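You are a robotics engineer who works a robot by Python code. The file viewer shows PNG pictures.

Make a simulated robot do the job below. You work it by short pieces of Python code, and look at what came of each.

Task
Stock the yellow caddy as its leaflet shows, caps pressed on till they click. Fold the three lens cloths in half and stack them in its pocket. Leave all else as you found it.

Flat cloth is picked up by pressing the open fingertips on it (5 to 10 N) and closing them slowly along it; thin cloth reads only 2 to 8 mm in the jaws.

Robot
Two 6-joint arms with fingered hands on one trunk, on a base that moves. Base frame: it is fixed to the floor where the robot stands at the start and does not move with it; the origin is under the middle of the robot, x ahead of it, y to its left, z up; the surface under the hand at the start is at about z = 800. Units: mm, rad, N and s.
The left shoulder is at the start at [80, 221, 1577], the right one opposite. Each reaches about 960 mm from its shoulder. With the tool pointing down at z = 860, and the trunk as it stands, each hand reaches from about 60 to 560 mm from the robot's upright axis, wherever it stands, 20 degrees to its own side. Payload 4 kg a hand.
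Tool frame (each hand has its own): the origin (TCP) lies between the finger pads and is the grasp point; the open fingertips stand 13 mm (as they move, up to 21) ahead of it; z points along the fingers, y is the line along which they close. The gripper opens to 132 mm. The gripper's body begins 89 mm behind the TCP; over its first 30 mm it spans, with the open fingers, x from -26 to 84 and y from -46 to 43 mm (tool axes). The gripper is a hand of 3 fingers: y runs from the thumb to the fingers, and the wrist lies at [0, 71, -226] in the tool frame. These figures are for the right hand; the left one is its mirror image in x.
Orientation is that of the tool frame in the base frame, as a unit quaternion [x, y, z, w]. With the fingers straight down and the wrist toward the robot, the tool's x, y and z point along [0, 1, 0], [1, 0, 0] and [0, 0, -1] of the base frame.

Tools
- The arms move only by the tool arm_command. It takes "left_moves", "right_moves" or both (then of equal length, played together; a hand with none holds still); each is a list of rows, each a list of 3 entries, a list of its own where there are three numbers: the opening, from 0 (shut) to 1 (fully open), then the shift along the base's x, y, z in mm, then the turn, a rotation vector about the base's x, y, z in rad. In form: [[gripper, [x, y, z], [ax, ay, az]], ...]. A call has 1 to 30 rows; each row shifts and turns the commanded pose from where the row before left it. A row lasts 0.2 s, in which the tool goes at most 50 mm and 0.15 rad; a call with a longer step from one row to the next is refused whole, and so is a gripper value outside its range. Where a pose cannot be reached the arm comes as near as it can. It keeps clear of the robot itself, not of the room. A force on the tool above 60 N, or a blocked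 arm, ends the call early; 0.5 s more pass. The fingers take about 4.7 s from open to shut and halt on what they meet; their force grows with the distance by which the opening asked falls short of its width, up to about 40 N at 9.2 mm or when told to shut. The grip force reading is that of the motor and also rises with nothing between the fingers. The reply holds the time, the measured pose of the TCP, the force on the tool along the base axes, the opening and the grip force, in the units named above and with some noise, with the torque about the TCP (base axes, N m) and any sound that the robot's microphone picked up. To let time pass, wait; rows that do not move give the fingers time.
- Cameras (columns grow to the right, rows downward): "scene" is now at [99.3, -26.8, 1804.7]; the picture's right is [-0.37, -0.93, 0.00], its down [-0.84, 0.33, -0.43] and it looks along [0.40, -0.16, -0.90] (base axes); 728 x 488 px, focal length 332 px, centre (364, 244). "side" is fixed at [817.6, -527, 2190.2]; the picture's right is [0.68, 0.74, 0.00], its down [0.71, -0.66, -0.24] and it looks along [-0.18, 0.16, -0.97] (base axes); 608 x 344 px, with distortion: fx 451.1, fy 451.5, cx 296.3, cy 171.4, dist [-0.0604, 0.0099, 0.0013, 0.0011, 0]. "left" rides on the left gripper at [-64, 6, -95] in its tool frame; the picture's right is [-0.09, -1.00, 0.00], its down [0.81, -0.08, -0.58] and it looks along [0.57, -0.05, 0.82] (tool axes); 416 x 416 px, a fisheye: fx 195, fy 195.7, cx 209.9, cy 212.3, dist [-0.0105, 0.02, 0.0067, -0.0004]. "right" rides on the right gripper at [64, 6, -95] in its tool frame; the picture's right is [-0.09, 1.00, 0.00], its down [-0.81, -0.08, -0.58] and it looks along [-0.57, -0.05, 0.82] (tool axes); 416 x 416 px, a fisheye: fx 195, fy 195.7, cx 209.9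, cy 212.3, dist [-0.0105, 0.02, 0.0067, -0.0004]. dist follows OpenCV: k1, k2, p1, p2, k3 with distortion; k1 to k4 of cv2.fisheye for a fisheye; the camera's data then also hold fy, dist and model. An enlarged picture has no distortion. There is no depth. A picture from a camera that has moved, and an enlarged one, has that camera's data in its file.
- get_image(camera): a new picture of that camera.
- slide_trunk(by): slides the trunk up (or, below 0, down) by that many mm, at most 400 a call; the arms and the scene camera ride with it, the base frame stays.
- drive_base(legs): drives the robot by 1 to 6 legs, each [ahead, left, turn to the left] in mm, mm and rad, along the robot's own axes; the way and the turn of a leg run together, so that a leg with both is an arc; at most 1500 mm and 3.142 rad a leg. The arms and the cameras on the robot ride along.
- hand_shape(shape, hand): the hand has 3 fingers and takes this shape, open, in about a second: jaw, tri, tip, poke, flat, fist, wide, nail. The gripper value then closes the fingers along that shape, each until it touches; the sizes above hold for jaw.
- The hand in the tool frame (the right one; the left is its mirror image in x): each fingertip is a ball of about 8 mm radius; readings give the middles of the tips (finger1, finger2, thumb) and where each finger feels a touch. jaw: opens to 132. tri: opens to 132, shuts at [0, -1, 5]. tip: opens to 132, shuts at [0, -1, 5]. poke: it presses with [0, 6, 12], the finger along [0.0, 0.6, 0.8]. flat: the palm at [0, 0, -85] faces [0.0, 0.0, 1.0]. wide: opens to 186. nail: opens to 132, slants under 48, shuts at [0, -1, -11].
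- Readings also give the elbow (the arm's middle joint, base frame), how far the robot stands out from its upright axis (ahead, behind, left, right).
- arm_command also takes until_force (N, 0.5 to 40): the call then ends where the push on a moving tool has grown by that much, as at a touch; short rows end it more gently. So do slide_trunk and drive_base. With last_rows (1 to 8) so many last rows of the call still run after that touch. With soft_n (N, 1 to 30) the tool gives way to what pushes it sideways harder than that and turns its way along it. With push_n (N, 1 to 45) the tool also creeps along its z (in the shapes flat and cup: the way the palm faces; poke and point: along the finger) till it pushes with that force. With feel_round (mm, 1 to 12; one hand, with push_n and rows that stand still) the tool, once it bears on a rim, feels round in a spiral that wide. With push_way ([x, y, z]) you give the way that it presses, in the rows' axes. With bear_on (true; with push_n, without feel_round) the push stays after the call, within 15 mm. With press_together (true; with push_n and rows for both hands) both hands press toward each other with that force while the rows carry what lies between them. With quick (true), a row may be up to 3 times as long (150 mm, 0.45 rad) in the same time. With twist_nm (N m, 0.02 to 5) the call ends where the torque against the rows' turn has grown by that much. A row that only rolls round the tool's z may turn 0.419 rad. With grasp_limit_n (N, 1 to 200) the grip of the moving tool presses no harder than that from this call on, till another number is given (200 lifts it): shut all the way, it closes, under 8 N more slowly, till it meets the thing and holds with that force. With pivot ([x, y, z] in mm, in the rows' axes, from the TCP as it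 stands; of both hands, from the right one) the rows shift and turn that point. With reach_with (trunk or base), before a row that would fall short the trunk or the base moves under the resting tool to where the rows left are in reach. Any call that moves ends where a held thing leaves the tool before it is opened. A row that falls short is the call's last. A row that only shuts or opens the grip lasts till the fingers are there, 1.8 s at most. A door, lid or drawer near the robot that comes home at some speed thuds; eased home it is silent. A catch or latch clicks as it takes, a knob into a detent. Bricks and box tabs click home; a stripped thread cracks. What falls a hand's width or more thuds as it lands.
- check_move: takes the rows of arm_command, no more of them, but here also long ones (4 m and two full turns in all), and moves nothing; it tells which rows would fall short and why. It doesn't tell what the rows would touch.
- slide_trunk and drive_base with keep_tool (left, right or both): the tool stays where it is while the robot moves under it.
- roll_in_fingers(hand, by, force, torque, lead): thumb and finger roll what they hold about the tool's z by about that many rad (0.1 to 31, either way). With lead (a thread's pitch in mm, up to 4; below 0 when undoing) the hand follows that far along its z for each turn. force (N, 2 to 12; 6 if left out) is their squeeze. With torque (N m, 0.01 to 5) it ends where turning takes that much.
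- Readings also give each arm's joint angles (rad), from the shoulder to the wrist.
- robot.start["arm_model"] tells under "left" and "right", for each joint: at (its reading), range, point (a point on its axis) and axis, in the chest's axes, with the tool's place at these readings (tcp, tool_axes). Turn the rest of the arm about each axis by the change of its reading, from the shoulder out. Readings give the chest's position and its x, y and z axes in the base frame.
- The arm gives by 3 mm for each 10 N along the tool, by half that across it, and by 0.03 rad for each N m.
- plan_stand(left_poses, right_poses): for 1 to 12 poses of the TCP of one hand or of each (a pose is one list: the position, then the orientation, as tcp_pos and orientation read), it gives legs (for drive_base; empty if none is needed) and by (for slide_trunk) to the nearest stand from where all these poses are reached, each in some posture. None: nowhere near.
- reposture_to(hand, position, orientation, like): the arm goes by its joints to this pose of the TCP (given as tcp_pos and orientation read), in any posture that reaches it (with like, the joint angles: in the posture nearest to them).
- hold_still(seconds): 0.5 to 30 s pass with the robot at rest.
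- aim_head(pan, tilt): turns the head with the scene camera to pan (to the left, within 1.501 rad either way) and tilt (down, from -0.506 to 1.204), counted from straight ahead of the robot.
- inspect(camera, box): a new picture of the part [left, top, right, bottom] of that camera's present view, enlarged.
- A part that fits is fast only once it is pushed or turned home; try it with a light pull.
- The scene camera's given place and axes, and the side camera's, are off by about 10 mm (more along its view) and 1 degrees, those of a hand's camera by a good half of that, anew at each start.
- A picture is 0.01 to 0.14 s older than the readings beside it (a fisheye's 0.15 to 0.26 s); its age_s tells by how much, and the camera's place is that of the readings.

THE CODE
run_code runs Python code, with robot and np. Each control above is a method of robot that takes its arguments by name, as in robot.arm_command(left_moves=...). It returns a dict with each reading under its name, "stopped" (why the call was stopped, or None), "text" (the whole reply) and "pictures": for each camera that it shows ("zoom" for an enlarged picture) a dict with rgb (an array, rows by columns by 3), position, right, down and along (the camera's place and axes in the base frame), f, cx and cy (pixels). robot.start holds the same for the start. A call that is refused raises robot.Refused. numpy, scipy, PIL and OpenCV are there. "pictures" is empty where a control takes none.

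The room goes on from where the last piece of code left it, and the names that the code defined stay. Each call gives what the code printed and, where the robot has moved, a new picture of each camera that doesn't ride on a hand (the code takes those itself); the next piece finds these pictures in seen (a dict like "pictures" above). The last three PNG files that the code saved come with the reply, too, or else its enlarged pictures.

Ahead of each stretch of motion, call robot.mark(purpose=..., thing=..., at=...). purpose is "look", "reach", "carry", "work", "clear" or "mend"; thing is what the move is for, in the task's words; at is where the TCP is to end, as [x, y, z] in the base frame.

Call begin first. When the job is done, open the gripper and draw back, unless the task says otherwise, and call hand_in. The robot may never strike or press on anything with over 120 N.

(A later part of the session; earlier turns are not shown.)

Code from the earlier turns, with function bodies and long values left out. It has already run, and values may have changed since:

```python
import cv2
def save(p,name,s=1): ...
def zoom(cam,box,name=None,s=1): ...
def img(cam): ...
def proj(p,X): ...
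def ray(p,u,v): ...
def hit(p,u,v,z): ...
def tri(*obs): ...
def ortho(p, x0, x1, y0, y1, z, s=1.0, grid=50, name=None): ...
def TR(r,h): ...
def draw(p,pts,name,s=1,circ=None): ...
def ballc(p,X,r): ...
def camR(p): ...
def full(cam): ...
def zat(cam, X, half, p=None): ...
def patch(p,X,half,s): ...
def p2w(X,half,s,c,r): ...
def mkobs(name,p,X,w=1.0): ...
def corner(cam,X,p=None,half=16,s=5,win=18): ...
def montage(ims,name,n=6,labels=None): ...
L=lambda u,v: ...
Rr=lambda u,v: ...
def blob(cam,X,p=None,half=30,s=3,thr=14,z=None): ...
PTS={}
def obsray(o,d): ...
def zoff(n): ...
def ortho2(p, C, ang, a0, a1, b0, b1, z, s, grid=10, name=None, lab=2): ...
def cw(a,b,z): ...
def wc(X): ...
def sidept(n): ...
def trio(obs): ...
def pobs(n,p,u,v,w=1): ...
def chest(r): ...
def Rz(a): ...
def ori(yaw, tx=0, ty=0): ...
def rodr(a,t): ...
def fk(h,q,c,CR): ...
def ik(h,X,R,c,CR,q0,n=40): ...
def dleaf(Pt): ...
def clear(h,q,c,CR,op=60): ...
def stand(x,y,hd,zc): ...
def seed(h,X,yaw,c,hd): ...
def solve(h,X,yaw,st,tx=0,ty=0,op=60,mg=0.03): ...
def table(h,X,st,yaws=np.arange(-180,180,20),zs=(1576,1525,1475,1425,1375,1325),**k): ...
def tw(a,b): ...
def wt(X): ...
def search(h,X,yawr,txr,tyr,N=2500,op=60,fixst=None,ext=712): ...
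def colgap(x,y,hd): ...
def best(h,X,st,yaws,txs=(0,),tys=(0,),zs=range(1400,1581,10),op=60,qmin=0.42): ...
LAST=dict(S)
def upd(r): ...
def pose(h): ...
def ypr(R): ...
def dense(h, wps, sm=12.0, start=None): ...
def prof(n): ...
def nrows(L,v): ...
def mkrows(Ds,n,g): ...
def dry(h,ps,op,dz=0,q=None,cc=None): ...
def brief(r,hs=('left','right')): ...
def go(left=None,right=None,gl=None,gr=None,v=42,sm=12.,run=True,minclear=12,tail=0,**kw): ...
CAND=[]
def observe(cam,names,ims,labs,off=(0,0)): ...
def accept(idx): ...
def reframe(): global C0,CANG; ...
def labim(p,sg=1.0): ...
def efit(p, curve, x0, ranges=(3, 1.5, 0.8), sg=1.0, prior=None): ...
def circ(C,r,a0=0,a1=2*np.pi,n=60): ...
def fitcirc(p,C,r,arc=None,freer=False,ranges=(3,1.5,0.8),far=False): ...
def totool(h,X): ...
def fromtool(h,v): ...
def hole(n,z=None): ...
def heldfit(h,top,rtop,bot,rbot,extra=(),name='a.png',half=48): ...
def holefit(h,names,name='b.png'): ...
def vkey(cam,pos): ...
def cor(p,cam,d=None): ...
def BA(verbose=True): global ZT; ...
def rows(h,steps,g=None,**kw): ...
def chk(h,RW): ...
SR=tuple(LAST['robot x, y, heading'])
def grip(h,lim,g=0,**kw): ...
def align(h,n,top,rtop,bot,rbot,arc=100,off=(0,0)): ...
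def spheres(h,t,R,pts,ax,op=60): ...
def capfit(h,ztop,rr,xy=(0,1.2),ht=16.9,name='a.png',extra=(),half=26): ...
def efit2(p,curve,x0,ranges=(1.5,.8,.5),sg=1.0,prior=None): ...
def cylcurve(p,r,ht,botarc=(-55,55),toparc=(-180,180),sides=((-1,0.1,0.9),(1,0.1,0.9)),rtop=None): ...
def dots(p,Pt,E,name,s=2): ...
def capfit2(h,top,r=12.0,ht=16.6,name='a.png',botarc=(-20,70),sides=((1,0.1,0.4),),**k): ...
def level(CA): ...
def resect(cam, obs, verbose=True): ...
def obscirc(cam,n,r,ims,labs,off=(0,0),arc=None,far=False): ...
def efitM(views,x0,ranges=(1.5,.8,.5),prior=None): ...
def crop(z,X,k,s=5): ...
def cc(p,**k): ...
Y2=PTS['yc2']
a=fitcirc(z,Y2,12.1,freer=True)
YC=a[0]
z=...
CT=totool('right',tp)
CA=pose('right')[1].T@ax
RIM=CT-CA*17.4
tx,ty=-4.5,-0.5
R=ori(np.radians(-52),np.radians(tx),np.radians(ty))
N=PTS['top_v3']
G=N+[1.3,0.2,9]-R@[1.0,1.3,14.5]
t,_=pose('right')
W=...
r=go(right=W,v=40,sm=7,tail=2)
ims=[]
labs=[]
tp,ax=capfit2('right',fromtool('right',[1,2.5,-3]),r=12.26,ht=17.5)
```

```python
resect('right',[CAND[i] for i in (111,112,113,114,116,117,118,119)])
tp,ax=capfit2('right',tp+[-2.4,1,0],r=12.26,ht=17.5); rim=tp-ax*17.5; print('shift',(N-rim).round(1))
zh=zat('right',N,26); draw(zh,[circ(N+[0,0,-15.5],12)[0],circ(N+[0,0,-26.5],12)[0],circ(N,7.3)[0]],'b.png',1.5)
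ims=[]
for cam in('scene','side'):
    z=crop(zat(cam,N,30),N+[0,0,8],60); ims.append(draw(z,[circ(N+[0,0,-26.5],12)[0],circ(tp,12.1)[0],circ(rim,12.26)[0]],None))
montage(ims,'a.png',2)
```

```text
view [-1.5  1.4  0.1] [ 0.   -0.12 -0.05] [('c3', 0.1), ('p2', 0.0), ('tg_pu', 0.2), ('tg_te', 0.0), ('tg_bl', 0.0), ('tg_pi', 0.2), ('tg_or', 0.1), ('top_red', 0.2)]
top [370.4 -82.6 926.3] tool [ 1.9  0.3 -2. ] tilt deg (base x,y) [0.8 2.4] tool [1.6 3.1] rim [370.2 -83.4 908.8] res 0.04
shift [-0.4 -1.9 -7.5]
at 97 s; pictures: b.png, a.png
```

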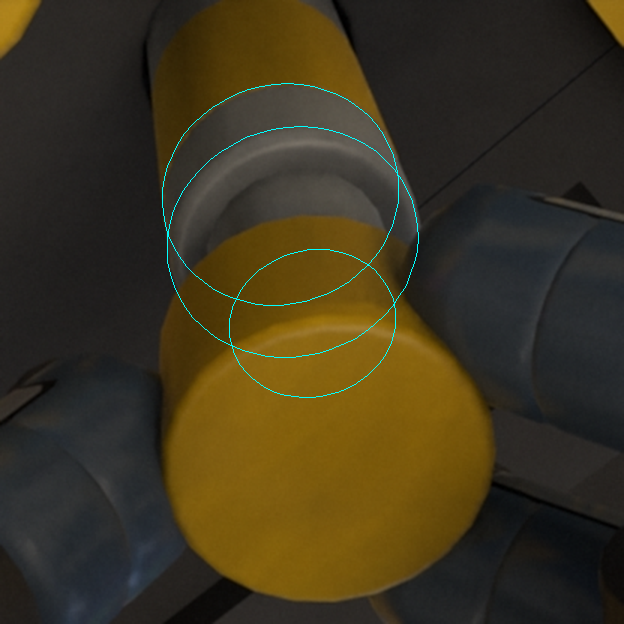

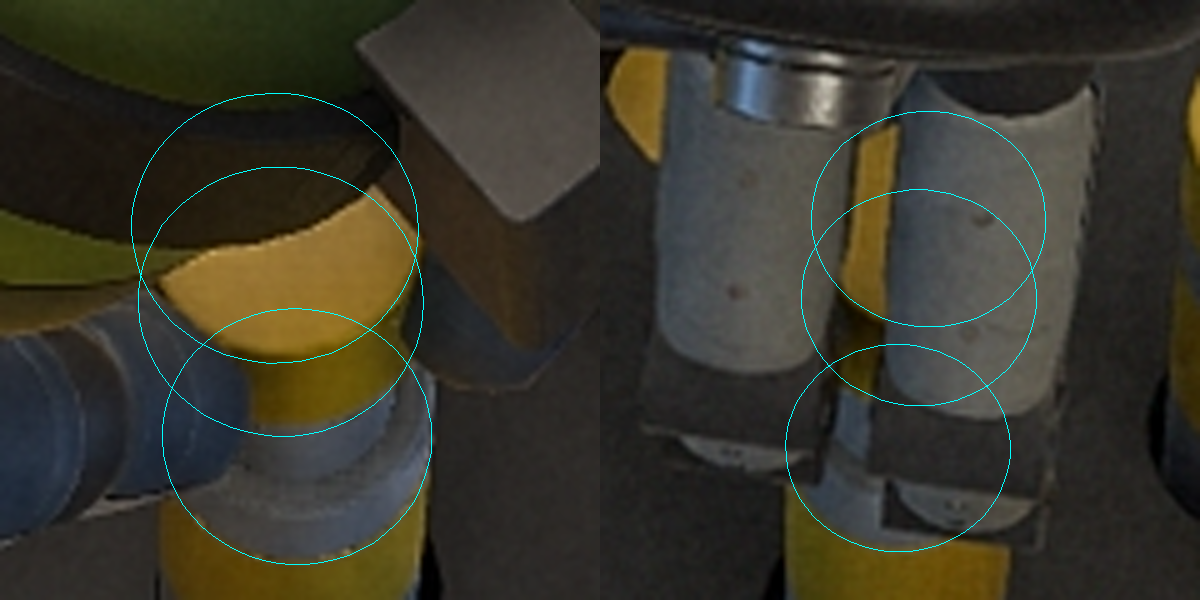

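```python
t0,_=pose('right'); tgt=t0+[-0.8,-2.6,0]
r=rows('right',[(-0.8,-2.6,-2,0.035,-0.01,0),(0,0,-2.5)])
d=tgt-pose('right')[0]; print(d)
r=rows('right',[(d[0]*.7,d[1]*.7,-1.5)]+[(0,0,-2.5)]*9,until_force=6); sunk=t0[2]-r['right_tcp_pos'][2]; print('sunk',sunk)
if sunk>17:
    robot.mark(purpose='work',thing='second yellow cap',at=[368,-86,900])
    r=rows('right',[(0,0,-1.5)]*9,until_force=24); print(r['right_fingertips'])
```

```text
right [368.  -86.4 919.8] ypr [-52.2  -3.2   1.1] F [-0.2, -0.3, 0.4] T [0.05, -0.04, 0.02] w 14.3 gf 17.3 q [-0.06, -0.24, 0.0, 2.05, 0.66, -1.87, 1.52]
t 98.6 chest [-16.0, -82.1, 1480.5] base [-16.7, -84.5, 0.378] ['right_touch: [[9.9, 12.4, 5.0], [-5.4, 10.9, 3.2], [2.2, -9.4, 4.0]]', "right joints allow a turn about the tool's z of: [1.396, -0.175]"]
[0.1 0.1 4.5]
STOPPED: stopped in row 10 (right hand): the force on the tool changed by as much as was asked; the commanded pose now lies on the row's line, as far along as the tool got
right [368.1 -86.6 903.8] ypr [-52.2  -3.2   1.1] F [0.3, 0.0, 2.6] T [0.02, 0.08, 0.03] w 14.3 gf 25.6 q [-0.06, -0.25, 0.0, 2.0, 0.65, -1.83, 1.49]
t 101.0 chest [-16.0, -82.1, 1480.4] base [-16.7, -84.5, 0.378] ['right_touch: [[9.2, 12.1, 5.2], [-7.0, 9.4, 4.3], [2.1, -9.1, 3.3]]', "right joints allow a turn about the tool's z of: [1.396, -0.175]", "stopped in row 10 (right hand): the force on the tool changed by as much as was asked; the commanded pose now lies on the row's line, as far along as the tool got"]
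sunk 20.5
right [367.5 -85.4 899.8] ypr [-52.2  -3.4   1.5] F [-2.0, -0.9, 24.2] T [-0.07, -0.11, 0.02] w 16.4 gf 24.9 q [-0.07, -0.25, 0.0, 1.99, 0.65, -1.82, 1.48]
t 103.2 chest [-18.8, -82.2, 1480.6] base [-16.8, -84.5, 0.378] ['right_touch: [[10.0, 13.6, 5.1], [-6.5, 9.1, 3.6], [2.5, -8.6, 2.9]]', "right joints allow a turn about the tool's z of: [1.396, -0.349]"]
[[11.5, 18.6, 5.1], [-12.5, 9.3, 3.4], [0.5, -12.3, 2.1]]
at 103 s; pictures: scene, side
```

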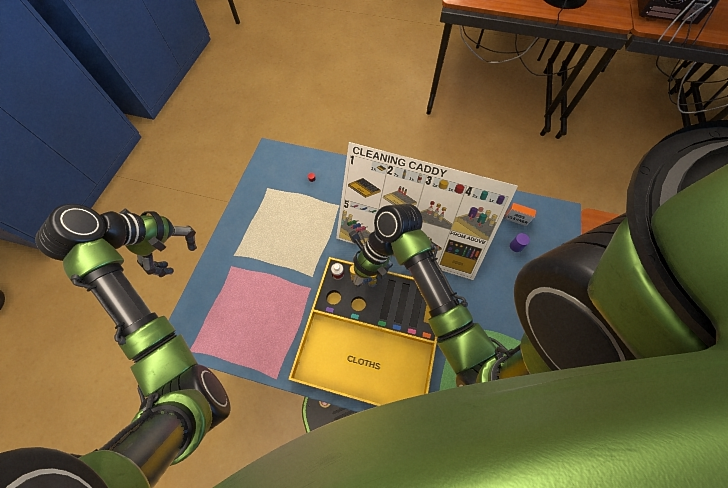

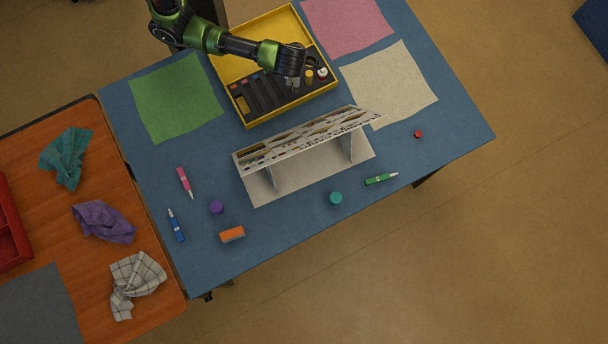

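```python
tp,ax=capfit2('right',N+[0,0,3.5],r=12.26,ht=17.5)
ims=[]
for cam in('scene','side'):
    z=crop(zat(cam,N,30),N+[0,0,-8],60); ims.append(draw(z,[],None))
montage(ims,'b.png',2)
```

```text
top [372.1 -85.8 904.7] tool [ 3.5  3.4 -4.6] tilt deg (base x,y) [ 1.  -0.4] tool [2.  4.3] rim [371.8 -85.7 887.2] res 0.03
at 103 s; pictures: a.png, b.png
```

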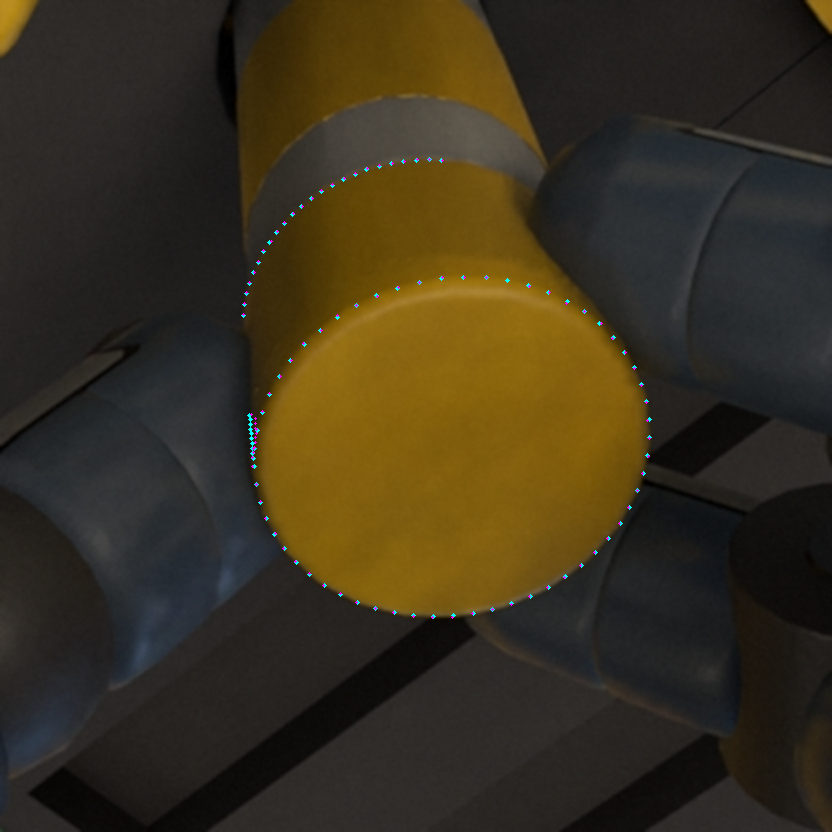

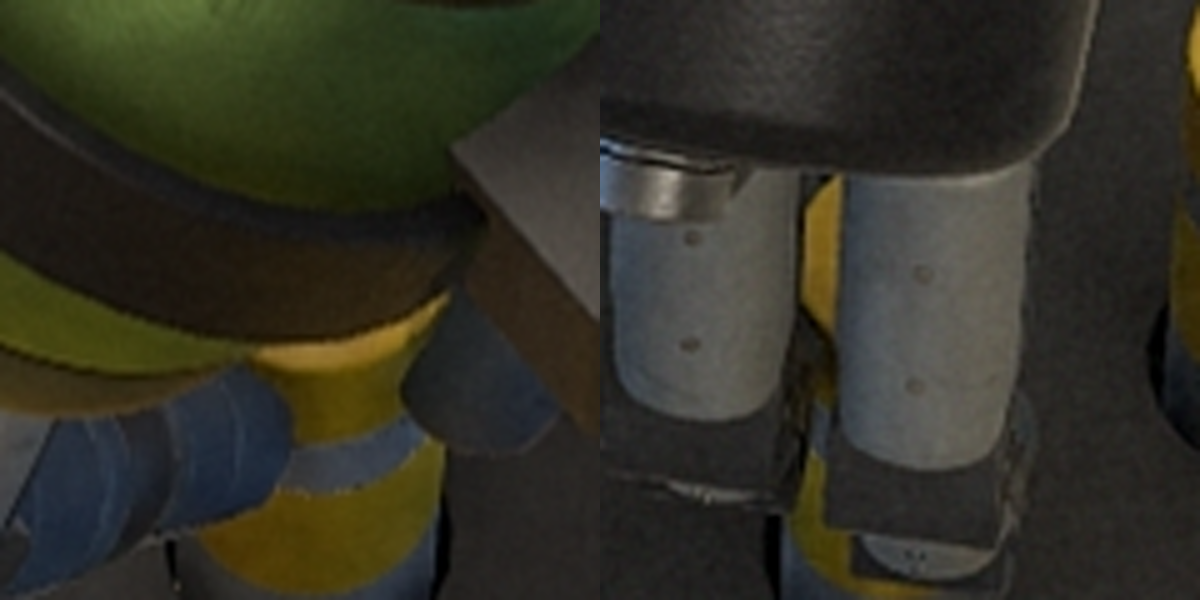

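```python
r=rows('right',[(0,0,-1.5)]*4+[(0,0,0)],until_force=10); print(r['right_fingertips'])
```

```text
right [368.5 -85.1 892.1] ypr [-52.2  -3.5   1.6] F [-0.2, -0.2, 18.5] T [0.0, -0.11, 0.02] w 15.5 gf 25.0 q [-0.07, -0.25, 0.0, 1.97, 0.65, -1.8, 1.47]
t 104.5 chest [-18.3, -81.9, 1480.5] base [-16.7, -84.5, 0.378] ['right_touch: [[9.5, 19.6, 6.9], -, [0.3, -2.4, 1.2]]', "right joints allow a turn about the tool's z of: [1.396, -0.349]"]
[[12.3, 22.5, 7.4], [-12.0, 0.0, -0.8], [0.5, -6.7, -0.7]]
at 105 s; pictures: scene, side
```

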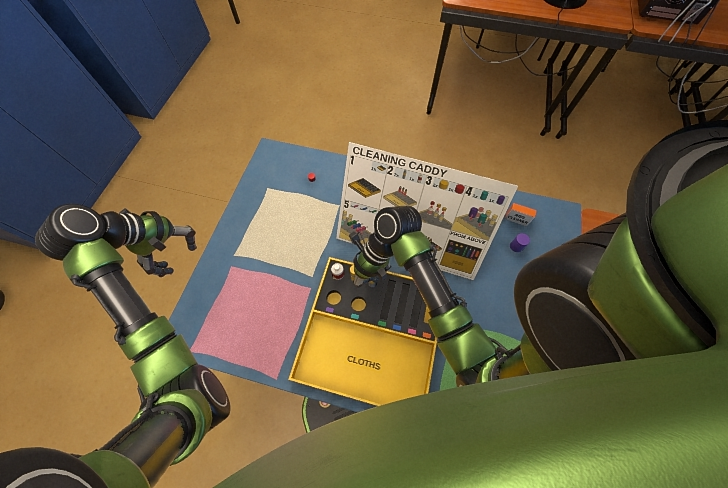

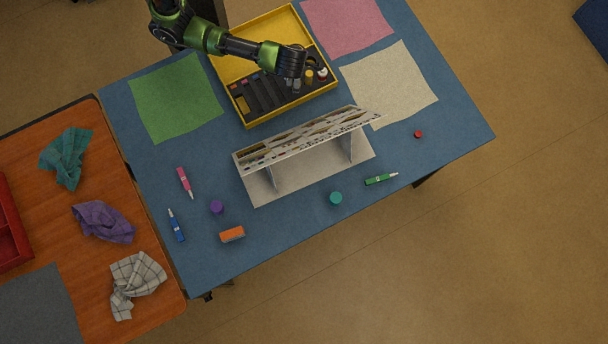

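```python
robot.mark(purpose='mend',thing='second yellow cap',at=[368,-86,925])
r=rows('right',[(0,0,3),(0,0,3)]+[(0,0,0)]*4,g=0.27); print(r['right_fingertips'])
tp,ax=capfit2('right',N+[2,0,3.5],r=12.26,ht=17.5)
save(full('right'),'b.png',2)
```

```text
right [367.6 -86.8 890.4] ypr [-52.2  -3.2   1.1] F [-0.1, -0.4, 0.9] T [0.05, -0.02, 0.0] w 36.6 gf 0.0 q [-0.06, -0.25, 0.0, 1.97, 0.65, -1.8, 1.47]
t 105.9 chest [-16.1, -82.1, 1480.5] base [-16.7, -84.6, 0.378] ['left_mean force: [0.1, 0.01, -0.15]', 'right_mean force: [-0.38, -0.33, 1.12]', "right joints allow a turn about the tool's z of: [1.396, -0.349]"]
[[11.5, 26.1, 4.8], [-12.2, 25.3, 5.1], [0.2, -26.9, 3.9]]
top [369.5 -84.8 906. ] tool [  3.    0.5 -15.5] tilt deg (base x,y) [ 0.1 -0. ] tool [1.2 3.3] rim [369.5 -84.8 888.5] res 0.025
at 106 s; pictures: scene, side, a.png, b.png
```

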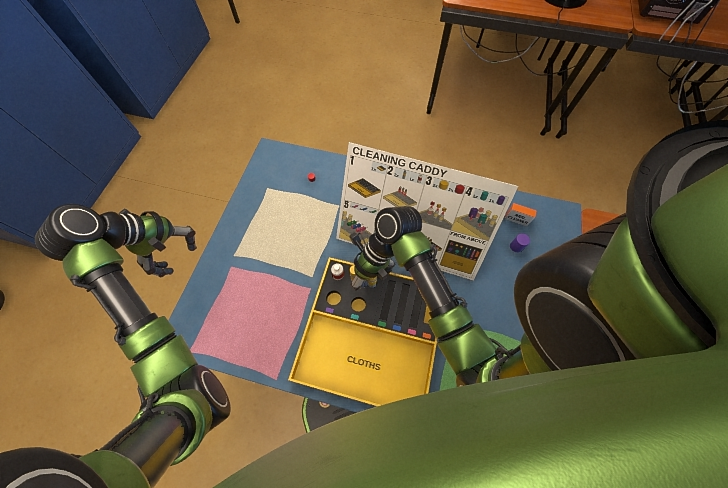

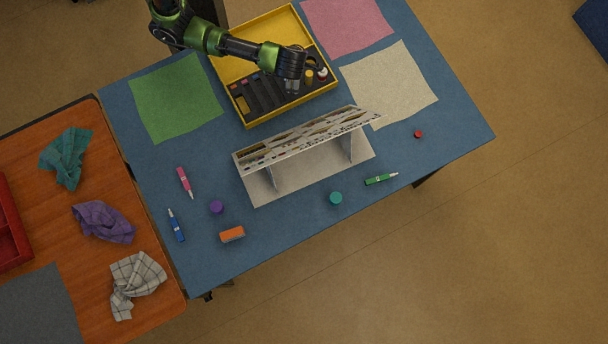

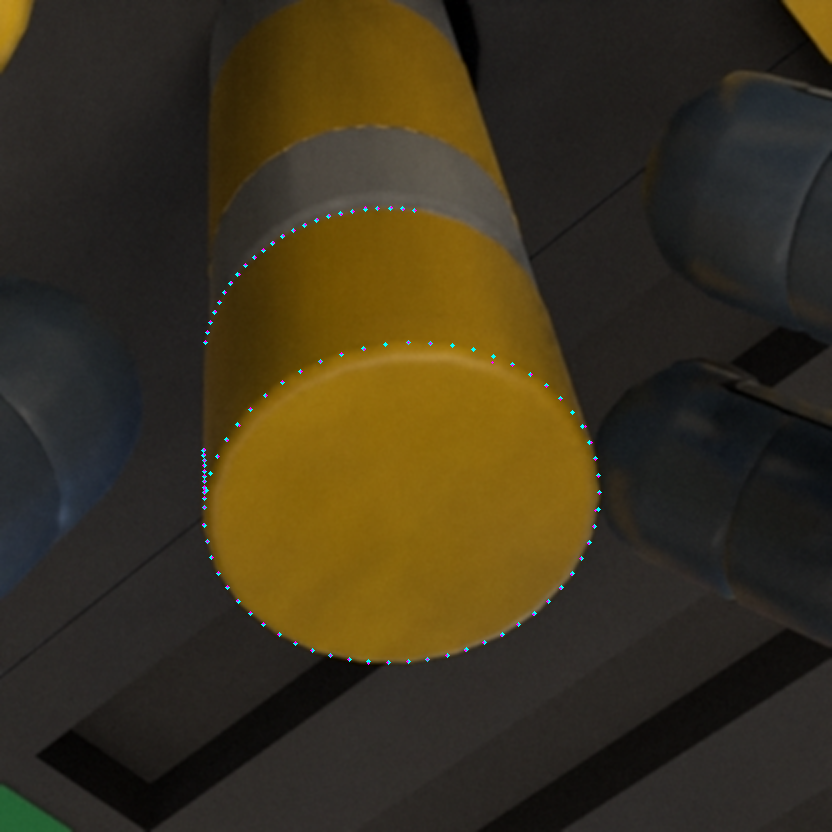

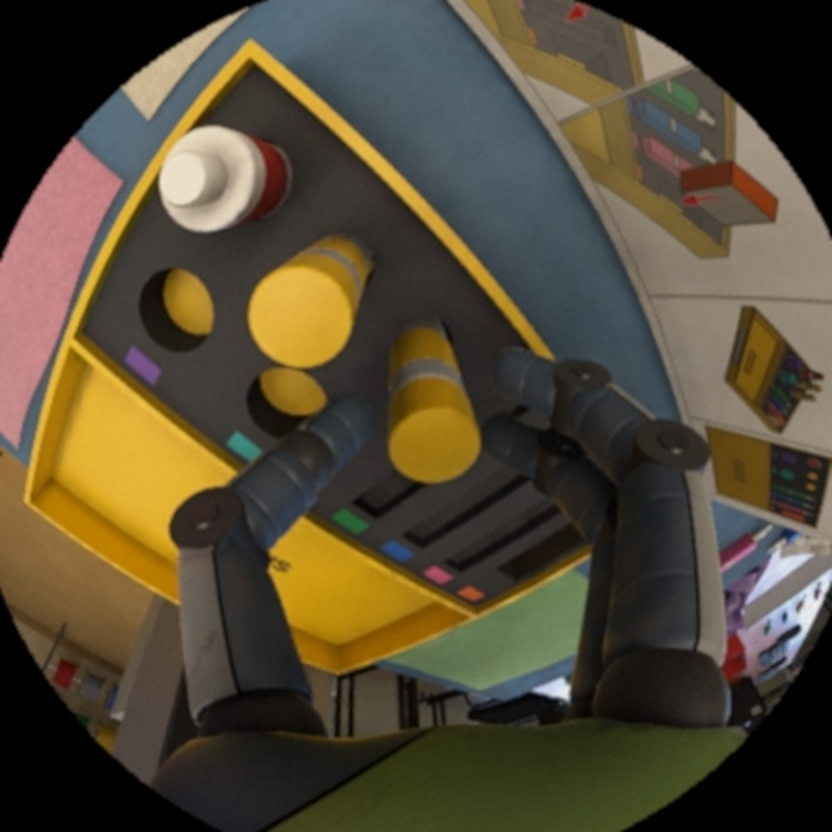

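```python
R=ori(np.radians(-52),np.radians(-3),0); G=tp+[0,0,5]-R@[0,1.5,13]; print(G)
r=go(right=[(G,-52,-3,0)],v=14,gr=lambda u:0.27)
r=rows('right',[(0,0,0)],g=0,grasp_limit_n=25); print(r['right_fingertips'])
t,R=pose('right'); tips=[t+R@np.array(f) for f in r['right_fingertips']]
tp,ax=capfit2('right',tp,r=12.26,ht=17.5,botarc=(-20,70))
print([ (x-tp).round(1) for x in tips])
```

```text
[368.19099115 -83.08822152 923.88883947]
right rows 4 unreached [] clear 97 sph 15 j6min -1.9 j4min 1.97 qend [-0.07 -0.21  0.    2.03  0.67 -1.9   1.55]
right [368.5 -82.5 923.3] ypr [-52.1  -2.6   0.3] F [0.9, 0.2, 0.2] T [-0.04, 0.14, 0.02] w 36.6 gf 0.1 q [-0.07, -0.22, 0.0, 2.04, 0.67, -1.89, 1.55]
t 107.3 chest [-16.1, -82.1, 1480.5] base [-16.7, -84.5, 0.378] ["right joints allow a turn about the tool's z of: [1.396, -0.175]"]
right [368.6 -82.5 923.3] ypr [-52.1  -2.6   0.3] F [0.8, 0.3, -0.4] T [-0.04, 0.14, 0.02] w 0.0 gf 13.3 q [-0.07, -0.22, 0.0, 2.04, 0.67, -1.89, 1.55]
t 109.4 chest [-16.1, -82.1, 1480.5] base [-16.7, -84.5, 0.378] ['left_mean force: [0.14, -0.01, -0.15]', 'right_mean force: [0.67, 0.1, -0.41]', "right joints allow a turn about the tool's z of: [1.396, -0.175]"]
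[[12.0, 1.2, 4.3], [-12.7, 0.8, 4.3], [0.1, -1.4, 0.8]]
top [372.6 -82.6 913.4] tool [ 3.1  2.1 10. ] tilt deg (base x,y) [2.4 1.4] tool [3.1 3. ] rim [371.9 -83.  896. ] res 0.096
[array([6.3, 6.4, 5.7]), array([-13.4,  -8.5,   5.5]), array([-4.8,  1.2,  9. ])]
at 109 s; pictures: scene, side, a.png
```

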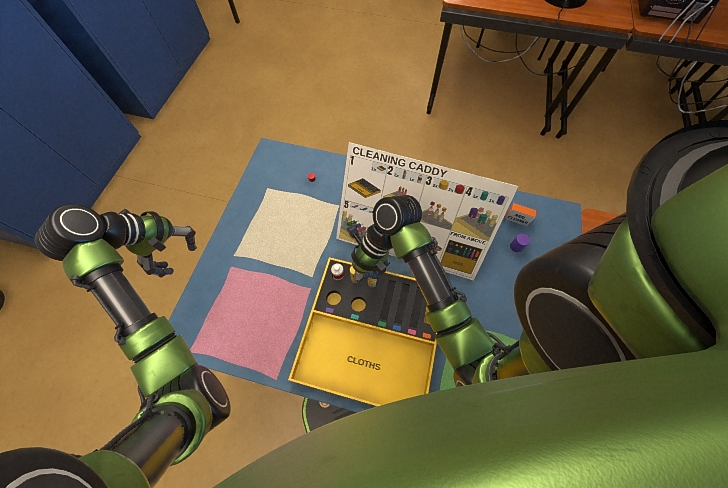

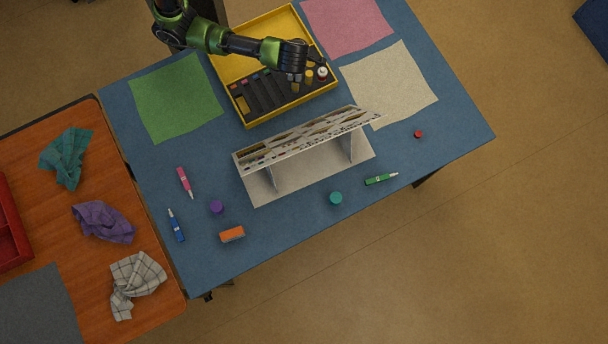

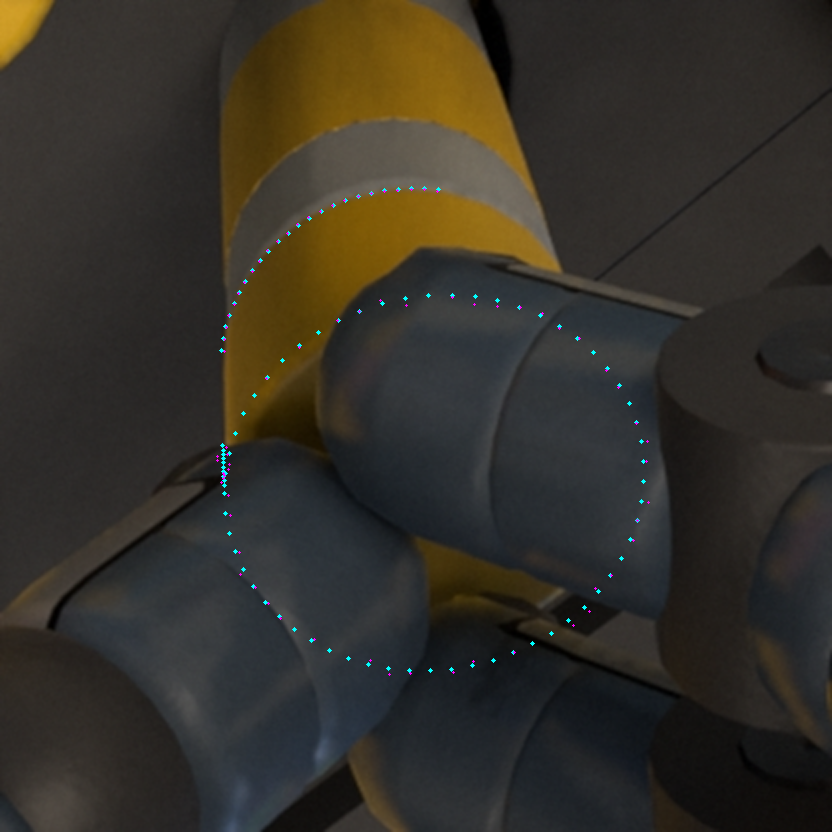

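```python
robot.mark(purpose='work',thing='second yellow cap',at=[369,-84,914])
r=rows('right',[(0.4,-1.0,-2.5)]+[(0,0,-2)]*11,until_force=33); print(r['right_fingertips'])
```

```text
STOPPED: stopped in row 11 (right hand): the force on the tool changed by as much as was asked; the commanded pose now lies on the row's line, as far along as the tool got
right [371.2 -82.8 918.4] ypr [-51.7  -2.7   0.1] F [-0.1, -1.0, 4.6] T [0.02, 0.08, 0.0] w 0.0 gf 25.2 q [-0.07, -0.22, 0.0, 2.02, 0.67, -1.89, 1.53]
t 112.0 chest [-15.6, -82.1, 1480.0] base [-16.7, -84.5, 0.378] ["right joints allow a turn about the tool's z of: [1.396, -0.175]", 'heard: snap', "stopped in row 11 (right hand): the force on the tool changed by as much as was asked; the commanded pose now lies on the row's line, as far along as the tool got"]
[[11.4, 0.5, 3.2], [-12.0, -0.3, 1.5], [0.1, -1.2, 0.2]]
at 112 s; pictures: scene, side
```

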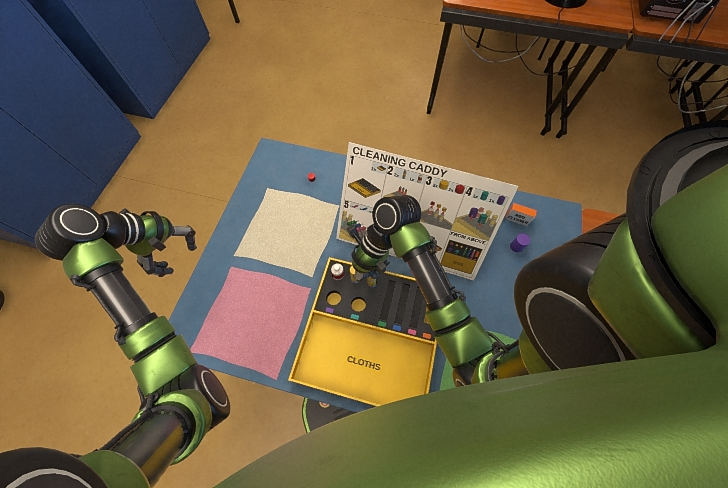

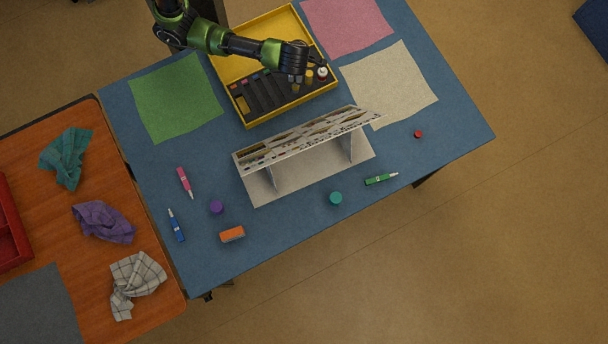

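```python
TE=PTS['teal']; out=[]
for zc in (1480,1490,1500,1510,1520):
    for y in range(-110,-20,10):
        for tx in (0,-5,-10,-14):
            for ty in (-10,0,10):
                r_=solve('right',[TE[0],TE[1],844+tx*0.3],np.radians(y),(*SR,zc),np.radians(tx),np.radians(ty),55)
                if r_ is not None and r_[0][3]>=0.38: out.append((round(r_[1][0]),zc,y,tx,ty,r_[1][1],r_[0].round(2).tolist()))
out.sort(reverse=True)
for o in out[:8]: print(o)
print('1480:'); [print(o) for o in [o for o in out if o[1]==1480][:8]]
print('upright:'); [print(o) for o in [o for o in out if o[3]==0 and o[4]==0][:5]];
```

```text
(27, 1480, -60, -10, 0, 5, [0.39, 0.76, 0.0, 0.44, 0.45, -1.5, 0.93])
(25, 1490, -50, -14, 0, 4, [0.36, 0.74, 0.0, 0.43, 0.35, -1.48, 0.8])
(24, 1510, -100, -5, 0, 4, [0.43, 0.7, 0.0, 0.44, 0.67, -1.16, 1.41])
(24, 1500, -40, -10, 10, 4, [0.43, 0.72, 0.0, 0.44, 0.43, -1.52, 0.48])
(24, 1500, -90, -10, 0, 4, [0.4, 0.71, 0.0, 0.46, 0.56, -1.24, 1.35])
(24, 1490, -50, -5, 10, 5, [0.46, 0.73, 0.0, 0.45, 0.53, -1.54, 0.62])
(23, 1510, -100, 0, 0, 4, [0.47, 0.7, 0.0, 0.43, 0.76, -1.19, 1.34])
(23, 1490, -60, -14, 0, 4, [0.37, 0.73, 0.0, 0.47, 0.4, -1.44, 0.96])
1480:
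(27, 1480, -60, -10, 0, 5, [0.39, 0.76, 0.0, 0.44, 0.45, -1.5, 0.93])
(21, 1480, -30, -14, 0, 4, [0.36, 0.73, 0.0, 0.5, 0.23, -1.62, 0.51])
(20, 1480, -70, -10, 0, 5, [0.39, 0.71, 0.0, 0.52, 0.49, -1.46, 1.1])
(20, 1480, -80, -5, 0, 5, [0.43, 0.71, 0.0, 0.51, 0.6, -1.42, 1.19])
(19, 1480, -40, -14, 0, 4, [0.36, 0.72, 0.0, 0.52, 0.29, -1.59, 0.67])
(18, 1480, -50, -14, 0, 4, [0.36, 0.7, 0.0, 0.55, 0.35, -1.55, 0.83])
(17, 1480, -30, -10, 10, 5, [0.43, 0.7, 0.0, 0.53, 0.36, -1.65, 0.36])
(15, 1480, -60, 0, 10, 5, [0.48, 0.7, 0.0, 0.51, 0.64, -1.56, 0.76])
upright:
(23, 1510, -100, 0, 0, 4, [0.47, 0.7, 0.0, 0.43, 0.76, -1.19, 1.34])
(22, 1490, -90, 0, 0, 5, [0.47, 0.71, 0.0, 0.48, 0.72, -1.34, 1.25])
(15, 1500, -100, 0, 0, 4, [0.47, 0.66, 0.0, 0.55, 0.74, -1.24, 1.39])
(14, 1520, -110, 0, 0, 3, [0.46, 0.64, 0.0, 0.5, 0.78, -1.08, 1.48])
(13, 1480, -90, 0, 0, 5, [0.47, 0.67, 0.0, 0.58, 0.71, -1.39, 1.3])
at 112 s; pictures: none, as the robot has not moved
```

```python
t,_=pose('right'); R=ori(np.radians(-62),np.radians(-10)); GT=np.r_[TE[:2],837]-R@[0,0.8,4.5]; print(GT)
W=[([t[0],t[1]-3,935],-54,-3),([388,-180,930],-78),([374,-300,925],-106),([360,-450,920],-134),([450,-562,920],-130),([600,-548,925],-102),([690,-430,930],-78,-8),([716,-300,920],-64,-10),([GT[0]+1,GT[1]-6,905],-62,-10),([GT[0],GT[1],885],-62,-10)]
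RW=go(right=W,gr=0.48,run=False,v=45)
c,CRr=chest(LAST); q=[0.39,0.7,0,0.6,0.45,-1.6,0.93]
for zz in (900,885,870,860,850,845,GT[2]):
    q,ok=ik('right',np.r_[GT[:2],zz],R,c,CRr,q); print(round(zz),ok,q.round(2),clear('right',q,c,CRr))
Ds=dense('right',W); _,ps=mkrows(Ds,30,0); q=np.array(LAST['right_joint angles']); cl=[]
for X,Rr_ in ps: q,ok=ik('right',X,Rr_,c,CRr,q); a,b=clear('right',q,c,CRr,63); cl.append((round(a),b))
print(cl)
```

```text
[ 713.92332621 -238.93317153  841.29271635]
right rows 28 unreached [] clear 23 sph 16 j6min -1.9 j4min 0.76 qend [ 0.39  0.66  0.    0.76  0.46 -1.68  1.06]
check: every row is in reach
right fingertips at the last pose, as now bent (base frame): [[722.0, -235.0, 881.0], [700.0, -245.0, 882.0], [711.0, -239.0, 884.0]]
900 True [ 0.39  0.65  0.    0.83  0.46 -1.73  1.09] (np.float64(45.001826720844136), 5)
885 True [ 0.39  0.66  0.    0.76  0.46 -1.68  1.06] (np.float64(38.36486571684914), 5)
870 True [ 0.39  0.69  0.    0.67  0.46 -1.62  1.03] (np.float64(32.74135817878441), 5)
860 True [ 0.39  0.71  0.    0.6   0.45 -1.58  1.01] (np.float64(29.92294592290979), 5)
850 True [ 0.39  0.74  0.    0.51  0.46 -1.52  0.98] (np.float64(28.465288200746258), 5)
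845 True [ 0.39  0.76  0.    0.45  0.46 -1.49  0.97] (np.float64(28.328009183839413), 5)
841 True [ 0.39  0.78  0.    0.39  0.46 -1.46  0.95] (np.float64(29.867046128643082), 5)
[(102, 15), (102, 15), (94, 15), (85, 15), (77, 15), (74, 17), (70, 13), (62, 13), (55, 13), (47, 13), (46, 18), (34, 16), (22, 16), (34, 16), (61, 16), (85, 16), (86, 12), (83, 12), (90, 12), (76, 7), (58, 7), (50, 7), (51, 7), (50, 7), (50, 7), (51, 7), (51, 7), (49, 5), (42, 5), (38, 5)]
at 112 s; pictures: scene, side
```

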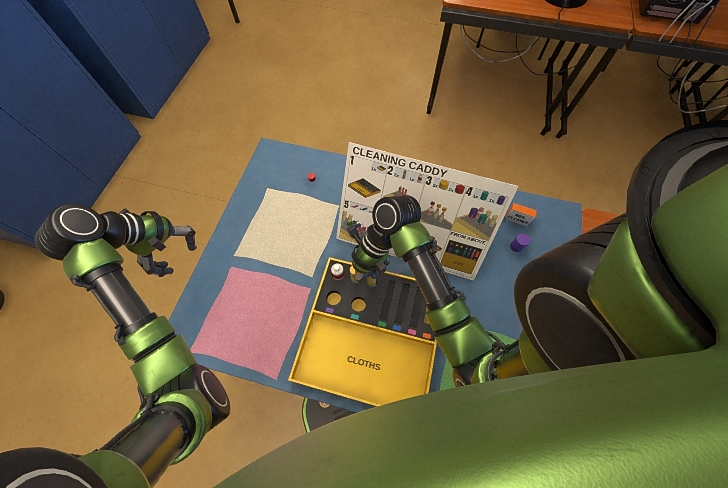

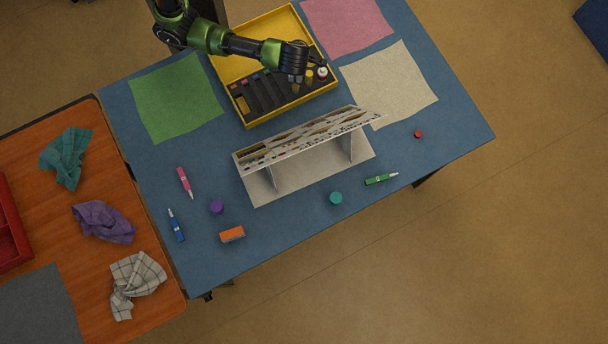

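```python
robot.mark(purpose='reach',thing='teal tub',at=[714,-239,842])
r=go(right=W,gr=lambda u:0 if u<0.12 else 0.48,v=45,tail=2)
z=zat('right',TE,35); a=fitcirc(z,TE,18.4,freer=True); print(a[0].round(1),a[1],a[3],(a[0]-TE).round(1)); draw(z,[a[2]],'a.png',1); TC=a[0]
c,CRr=chest(LAST); print(clear('right',LAST['right_joint angles'],c,CRr))
save(full('right'),'b.png',2)
ims=[]
for cam in('scene','side'):
    z=zat(cam,hole('v2',890),30); ims.append(cv2.resize(draw(crop(z,hole('v2',880)+[-6,-22,0],110,3),[],None),(600,600)))
montage(ims,'c.png',2)
```

```text
right rows 28 unreached [] clear 23 sph 16 j6min -1.9 j4min 0.76 qend [ 0.39  0.66  0.    0.76  0.46 -1.68  1.06]
check: every row is in reach
right fingertips at the last pose, as now bent (base frame): [[722.0, -235.0, 881.0], [700.0, -245.0, 882.0], [711.0, -239.0, 884.0]]
right [ 710.9 -239.8  883.9] ypr [-62.3 -10.1  -0.2] F [0.8, 0.3, 0.7] T [-0.03, 0.13, 0.01] w 63.5 gf 0.1 q [0.39, 0.62, 0.0, 0.83, 0.46, -1.7, 1.08]
t 119.5 chest [-14.3, -82.3, 1480.5] base [-16.7, -84.5, 0.378] ['left_mean force: [0.5, 0.09, -0.07]', 'right_mean force: [0.63, 0.0, 0.73]', "right joints allow a turn about the tool's z of: [1.745, -0.698]"]
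[ 715.6 -241.2  850.8] 18.853202668365363 0.05 [ 0.9 -0.9  0. ]
(np.float64(35.119041945059635), 5)
at 119 s; pictures: scene, side, a.png, b.png, c.png
```

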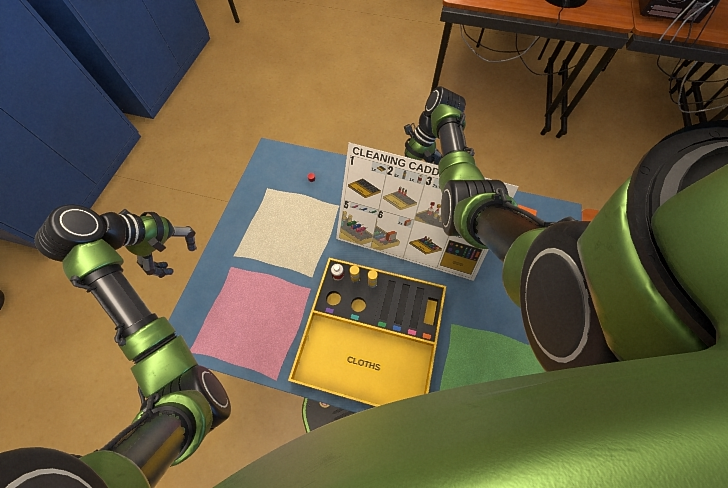

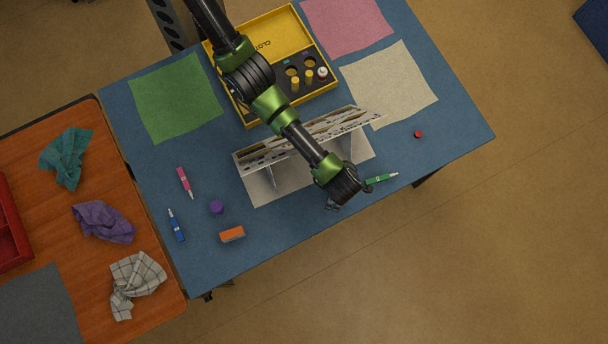

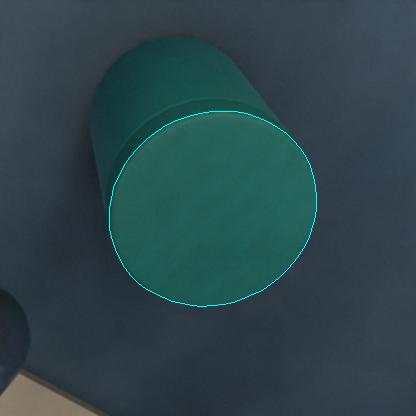

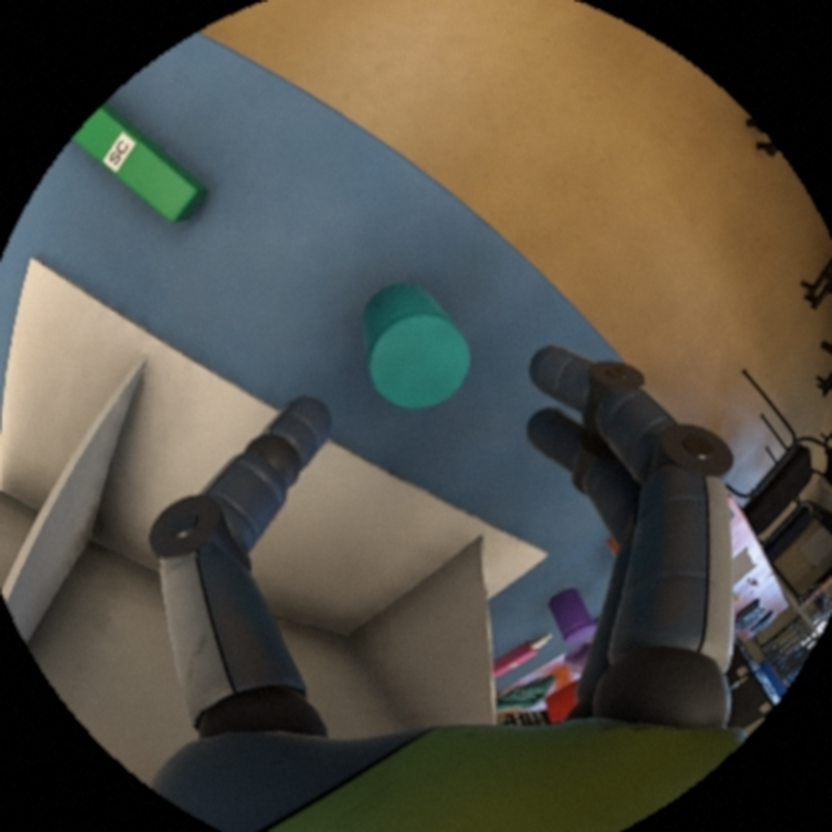

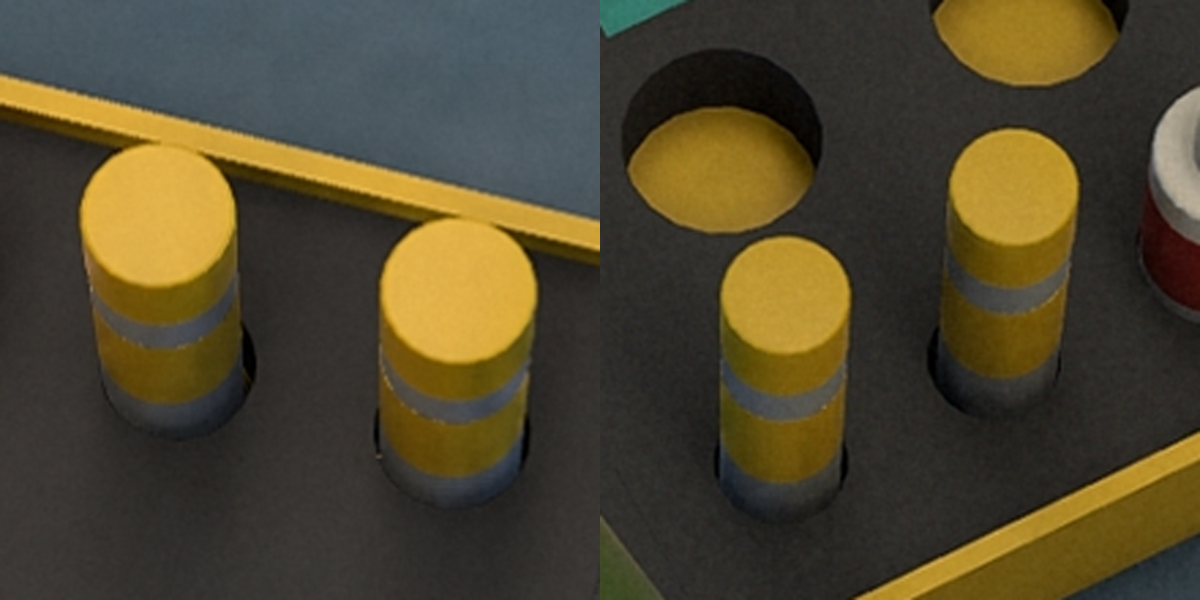

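```python
R=ori(np.radians(-62),np.radians(-10)); GT=np.r_[TC[:2],837]-R@[0,0.8,4.5]
r=go(right=[(GT,-62,-10)],gr=0.42,v=12)
c,CRr=chest(LAST); print(clear('right',LAST['right_joint angles'],c,CRr))
if np.linalg.norm(pose('right')[0]-GT)<4:
    grip('right',10)
    def tubfit(h,top,name='a.png',r=18.85,ht=50,botarc=(-60,60)):
        z=zat(h,top+[0,0,-22],42); cv=cylcurve(z,r-0.3,ht,botarc=botarc,sides=(),rtop=r)
        x,E,e=efit2(z,cv,np.r_[top,0,0],ranges=(3,2,1.2,.7,.4),prior=lambda x:[(x[2]-top[2])*0.6]); ax=np.array([x[3],x[4],1.]); ax/=np.linalg.norm(ax); R=pose(h)[1]
        print('top',x[:3].round(1),'tool',totool(h,x[:3]).round(1),'tilt',np.degrees(x[3:]).round(1),'foot',(x[:3]-ax*ht).round(1),'res',round(e,3))
        dots(z,cv(x)[0],E,name); return x[:3],ax
    tp,ax=tubfit('right',TC)
```

```text
right rows 5 unreached [] clear 28 sph 5 j6min -1.66 j4min 0.4 qend [ 0.39  0.78  0.    0.4   0.46 -1.46  0.95]
right [ 715.4 -239.7  840.8] ypr [-61.8  -9.9   0.3] F [0.6, 0.3, 1.2] T [-0.03, 0.11, 0.04] w 54.9 gf 0.0 q [0.39, 0.73, 0.0, 0.51, 0.46, -1.51, 0.97]
t 120.9 chest [-14.0, -82.3, 1480.5] base [-16.7, -84.5, 0.378] ["right joints allow a turn about the tool's z of: [1.745, 0.0]"]
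(np.float64(22.888071123652345), 5)
right [ 715.4 -239.7  840.9] ypr [-61.8  -9.9   0.3] F [0.5, 0.0, 1.2] T [0.02, 0.1, 0.03] w 31.3 gf 8.2 q [0.39, 0.73, 0.0, 0.51, 0.46, -1.51, 0.97]
t 122.8 chest [-14.1, -82.4, 1480.5] base [-16.7, -84.5, 0.378] ['left_mean force: [0.49, 0.06, -0.12]', 'right_mean force: [0.75, 0.1, 1.29]', 'right_touch: [[8.5, 18.3, 4.0], [-7.8, 18.5, 4.5], [0.5, -17.2, 4.7]]', "right joints allow a turn about the tool's z of: [1.745, 0.0]"]
[[11.2, 23.9, 4.9], [-12.5, 23.3, 4.7], [-0.6, -23.4, 4.2]]
top [ 716.1 -241.5  851.6] tool [ -0.2   3.8 -10.2] tilt [ 0. -0.] foot [ 716.1 -241.5  801.6] res 0.066
at 123 s; pictures: scene, side, a.png
```

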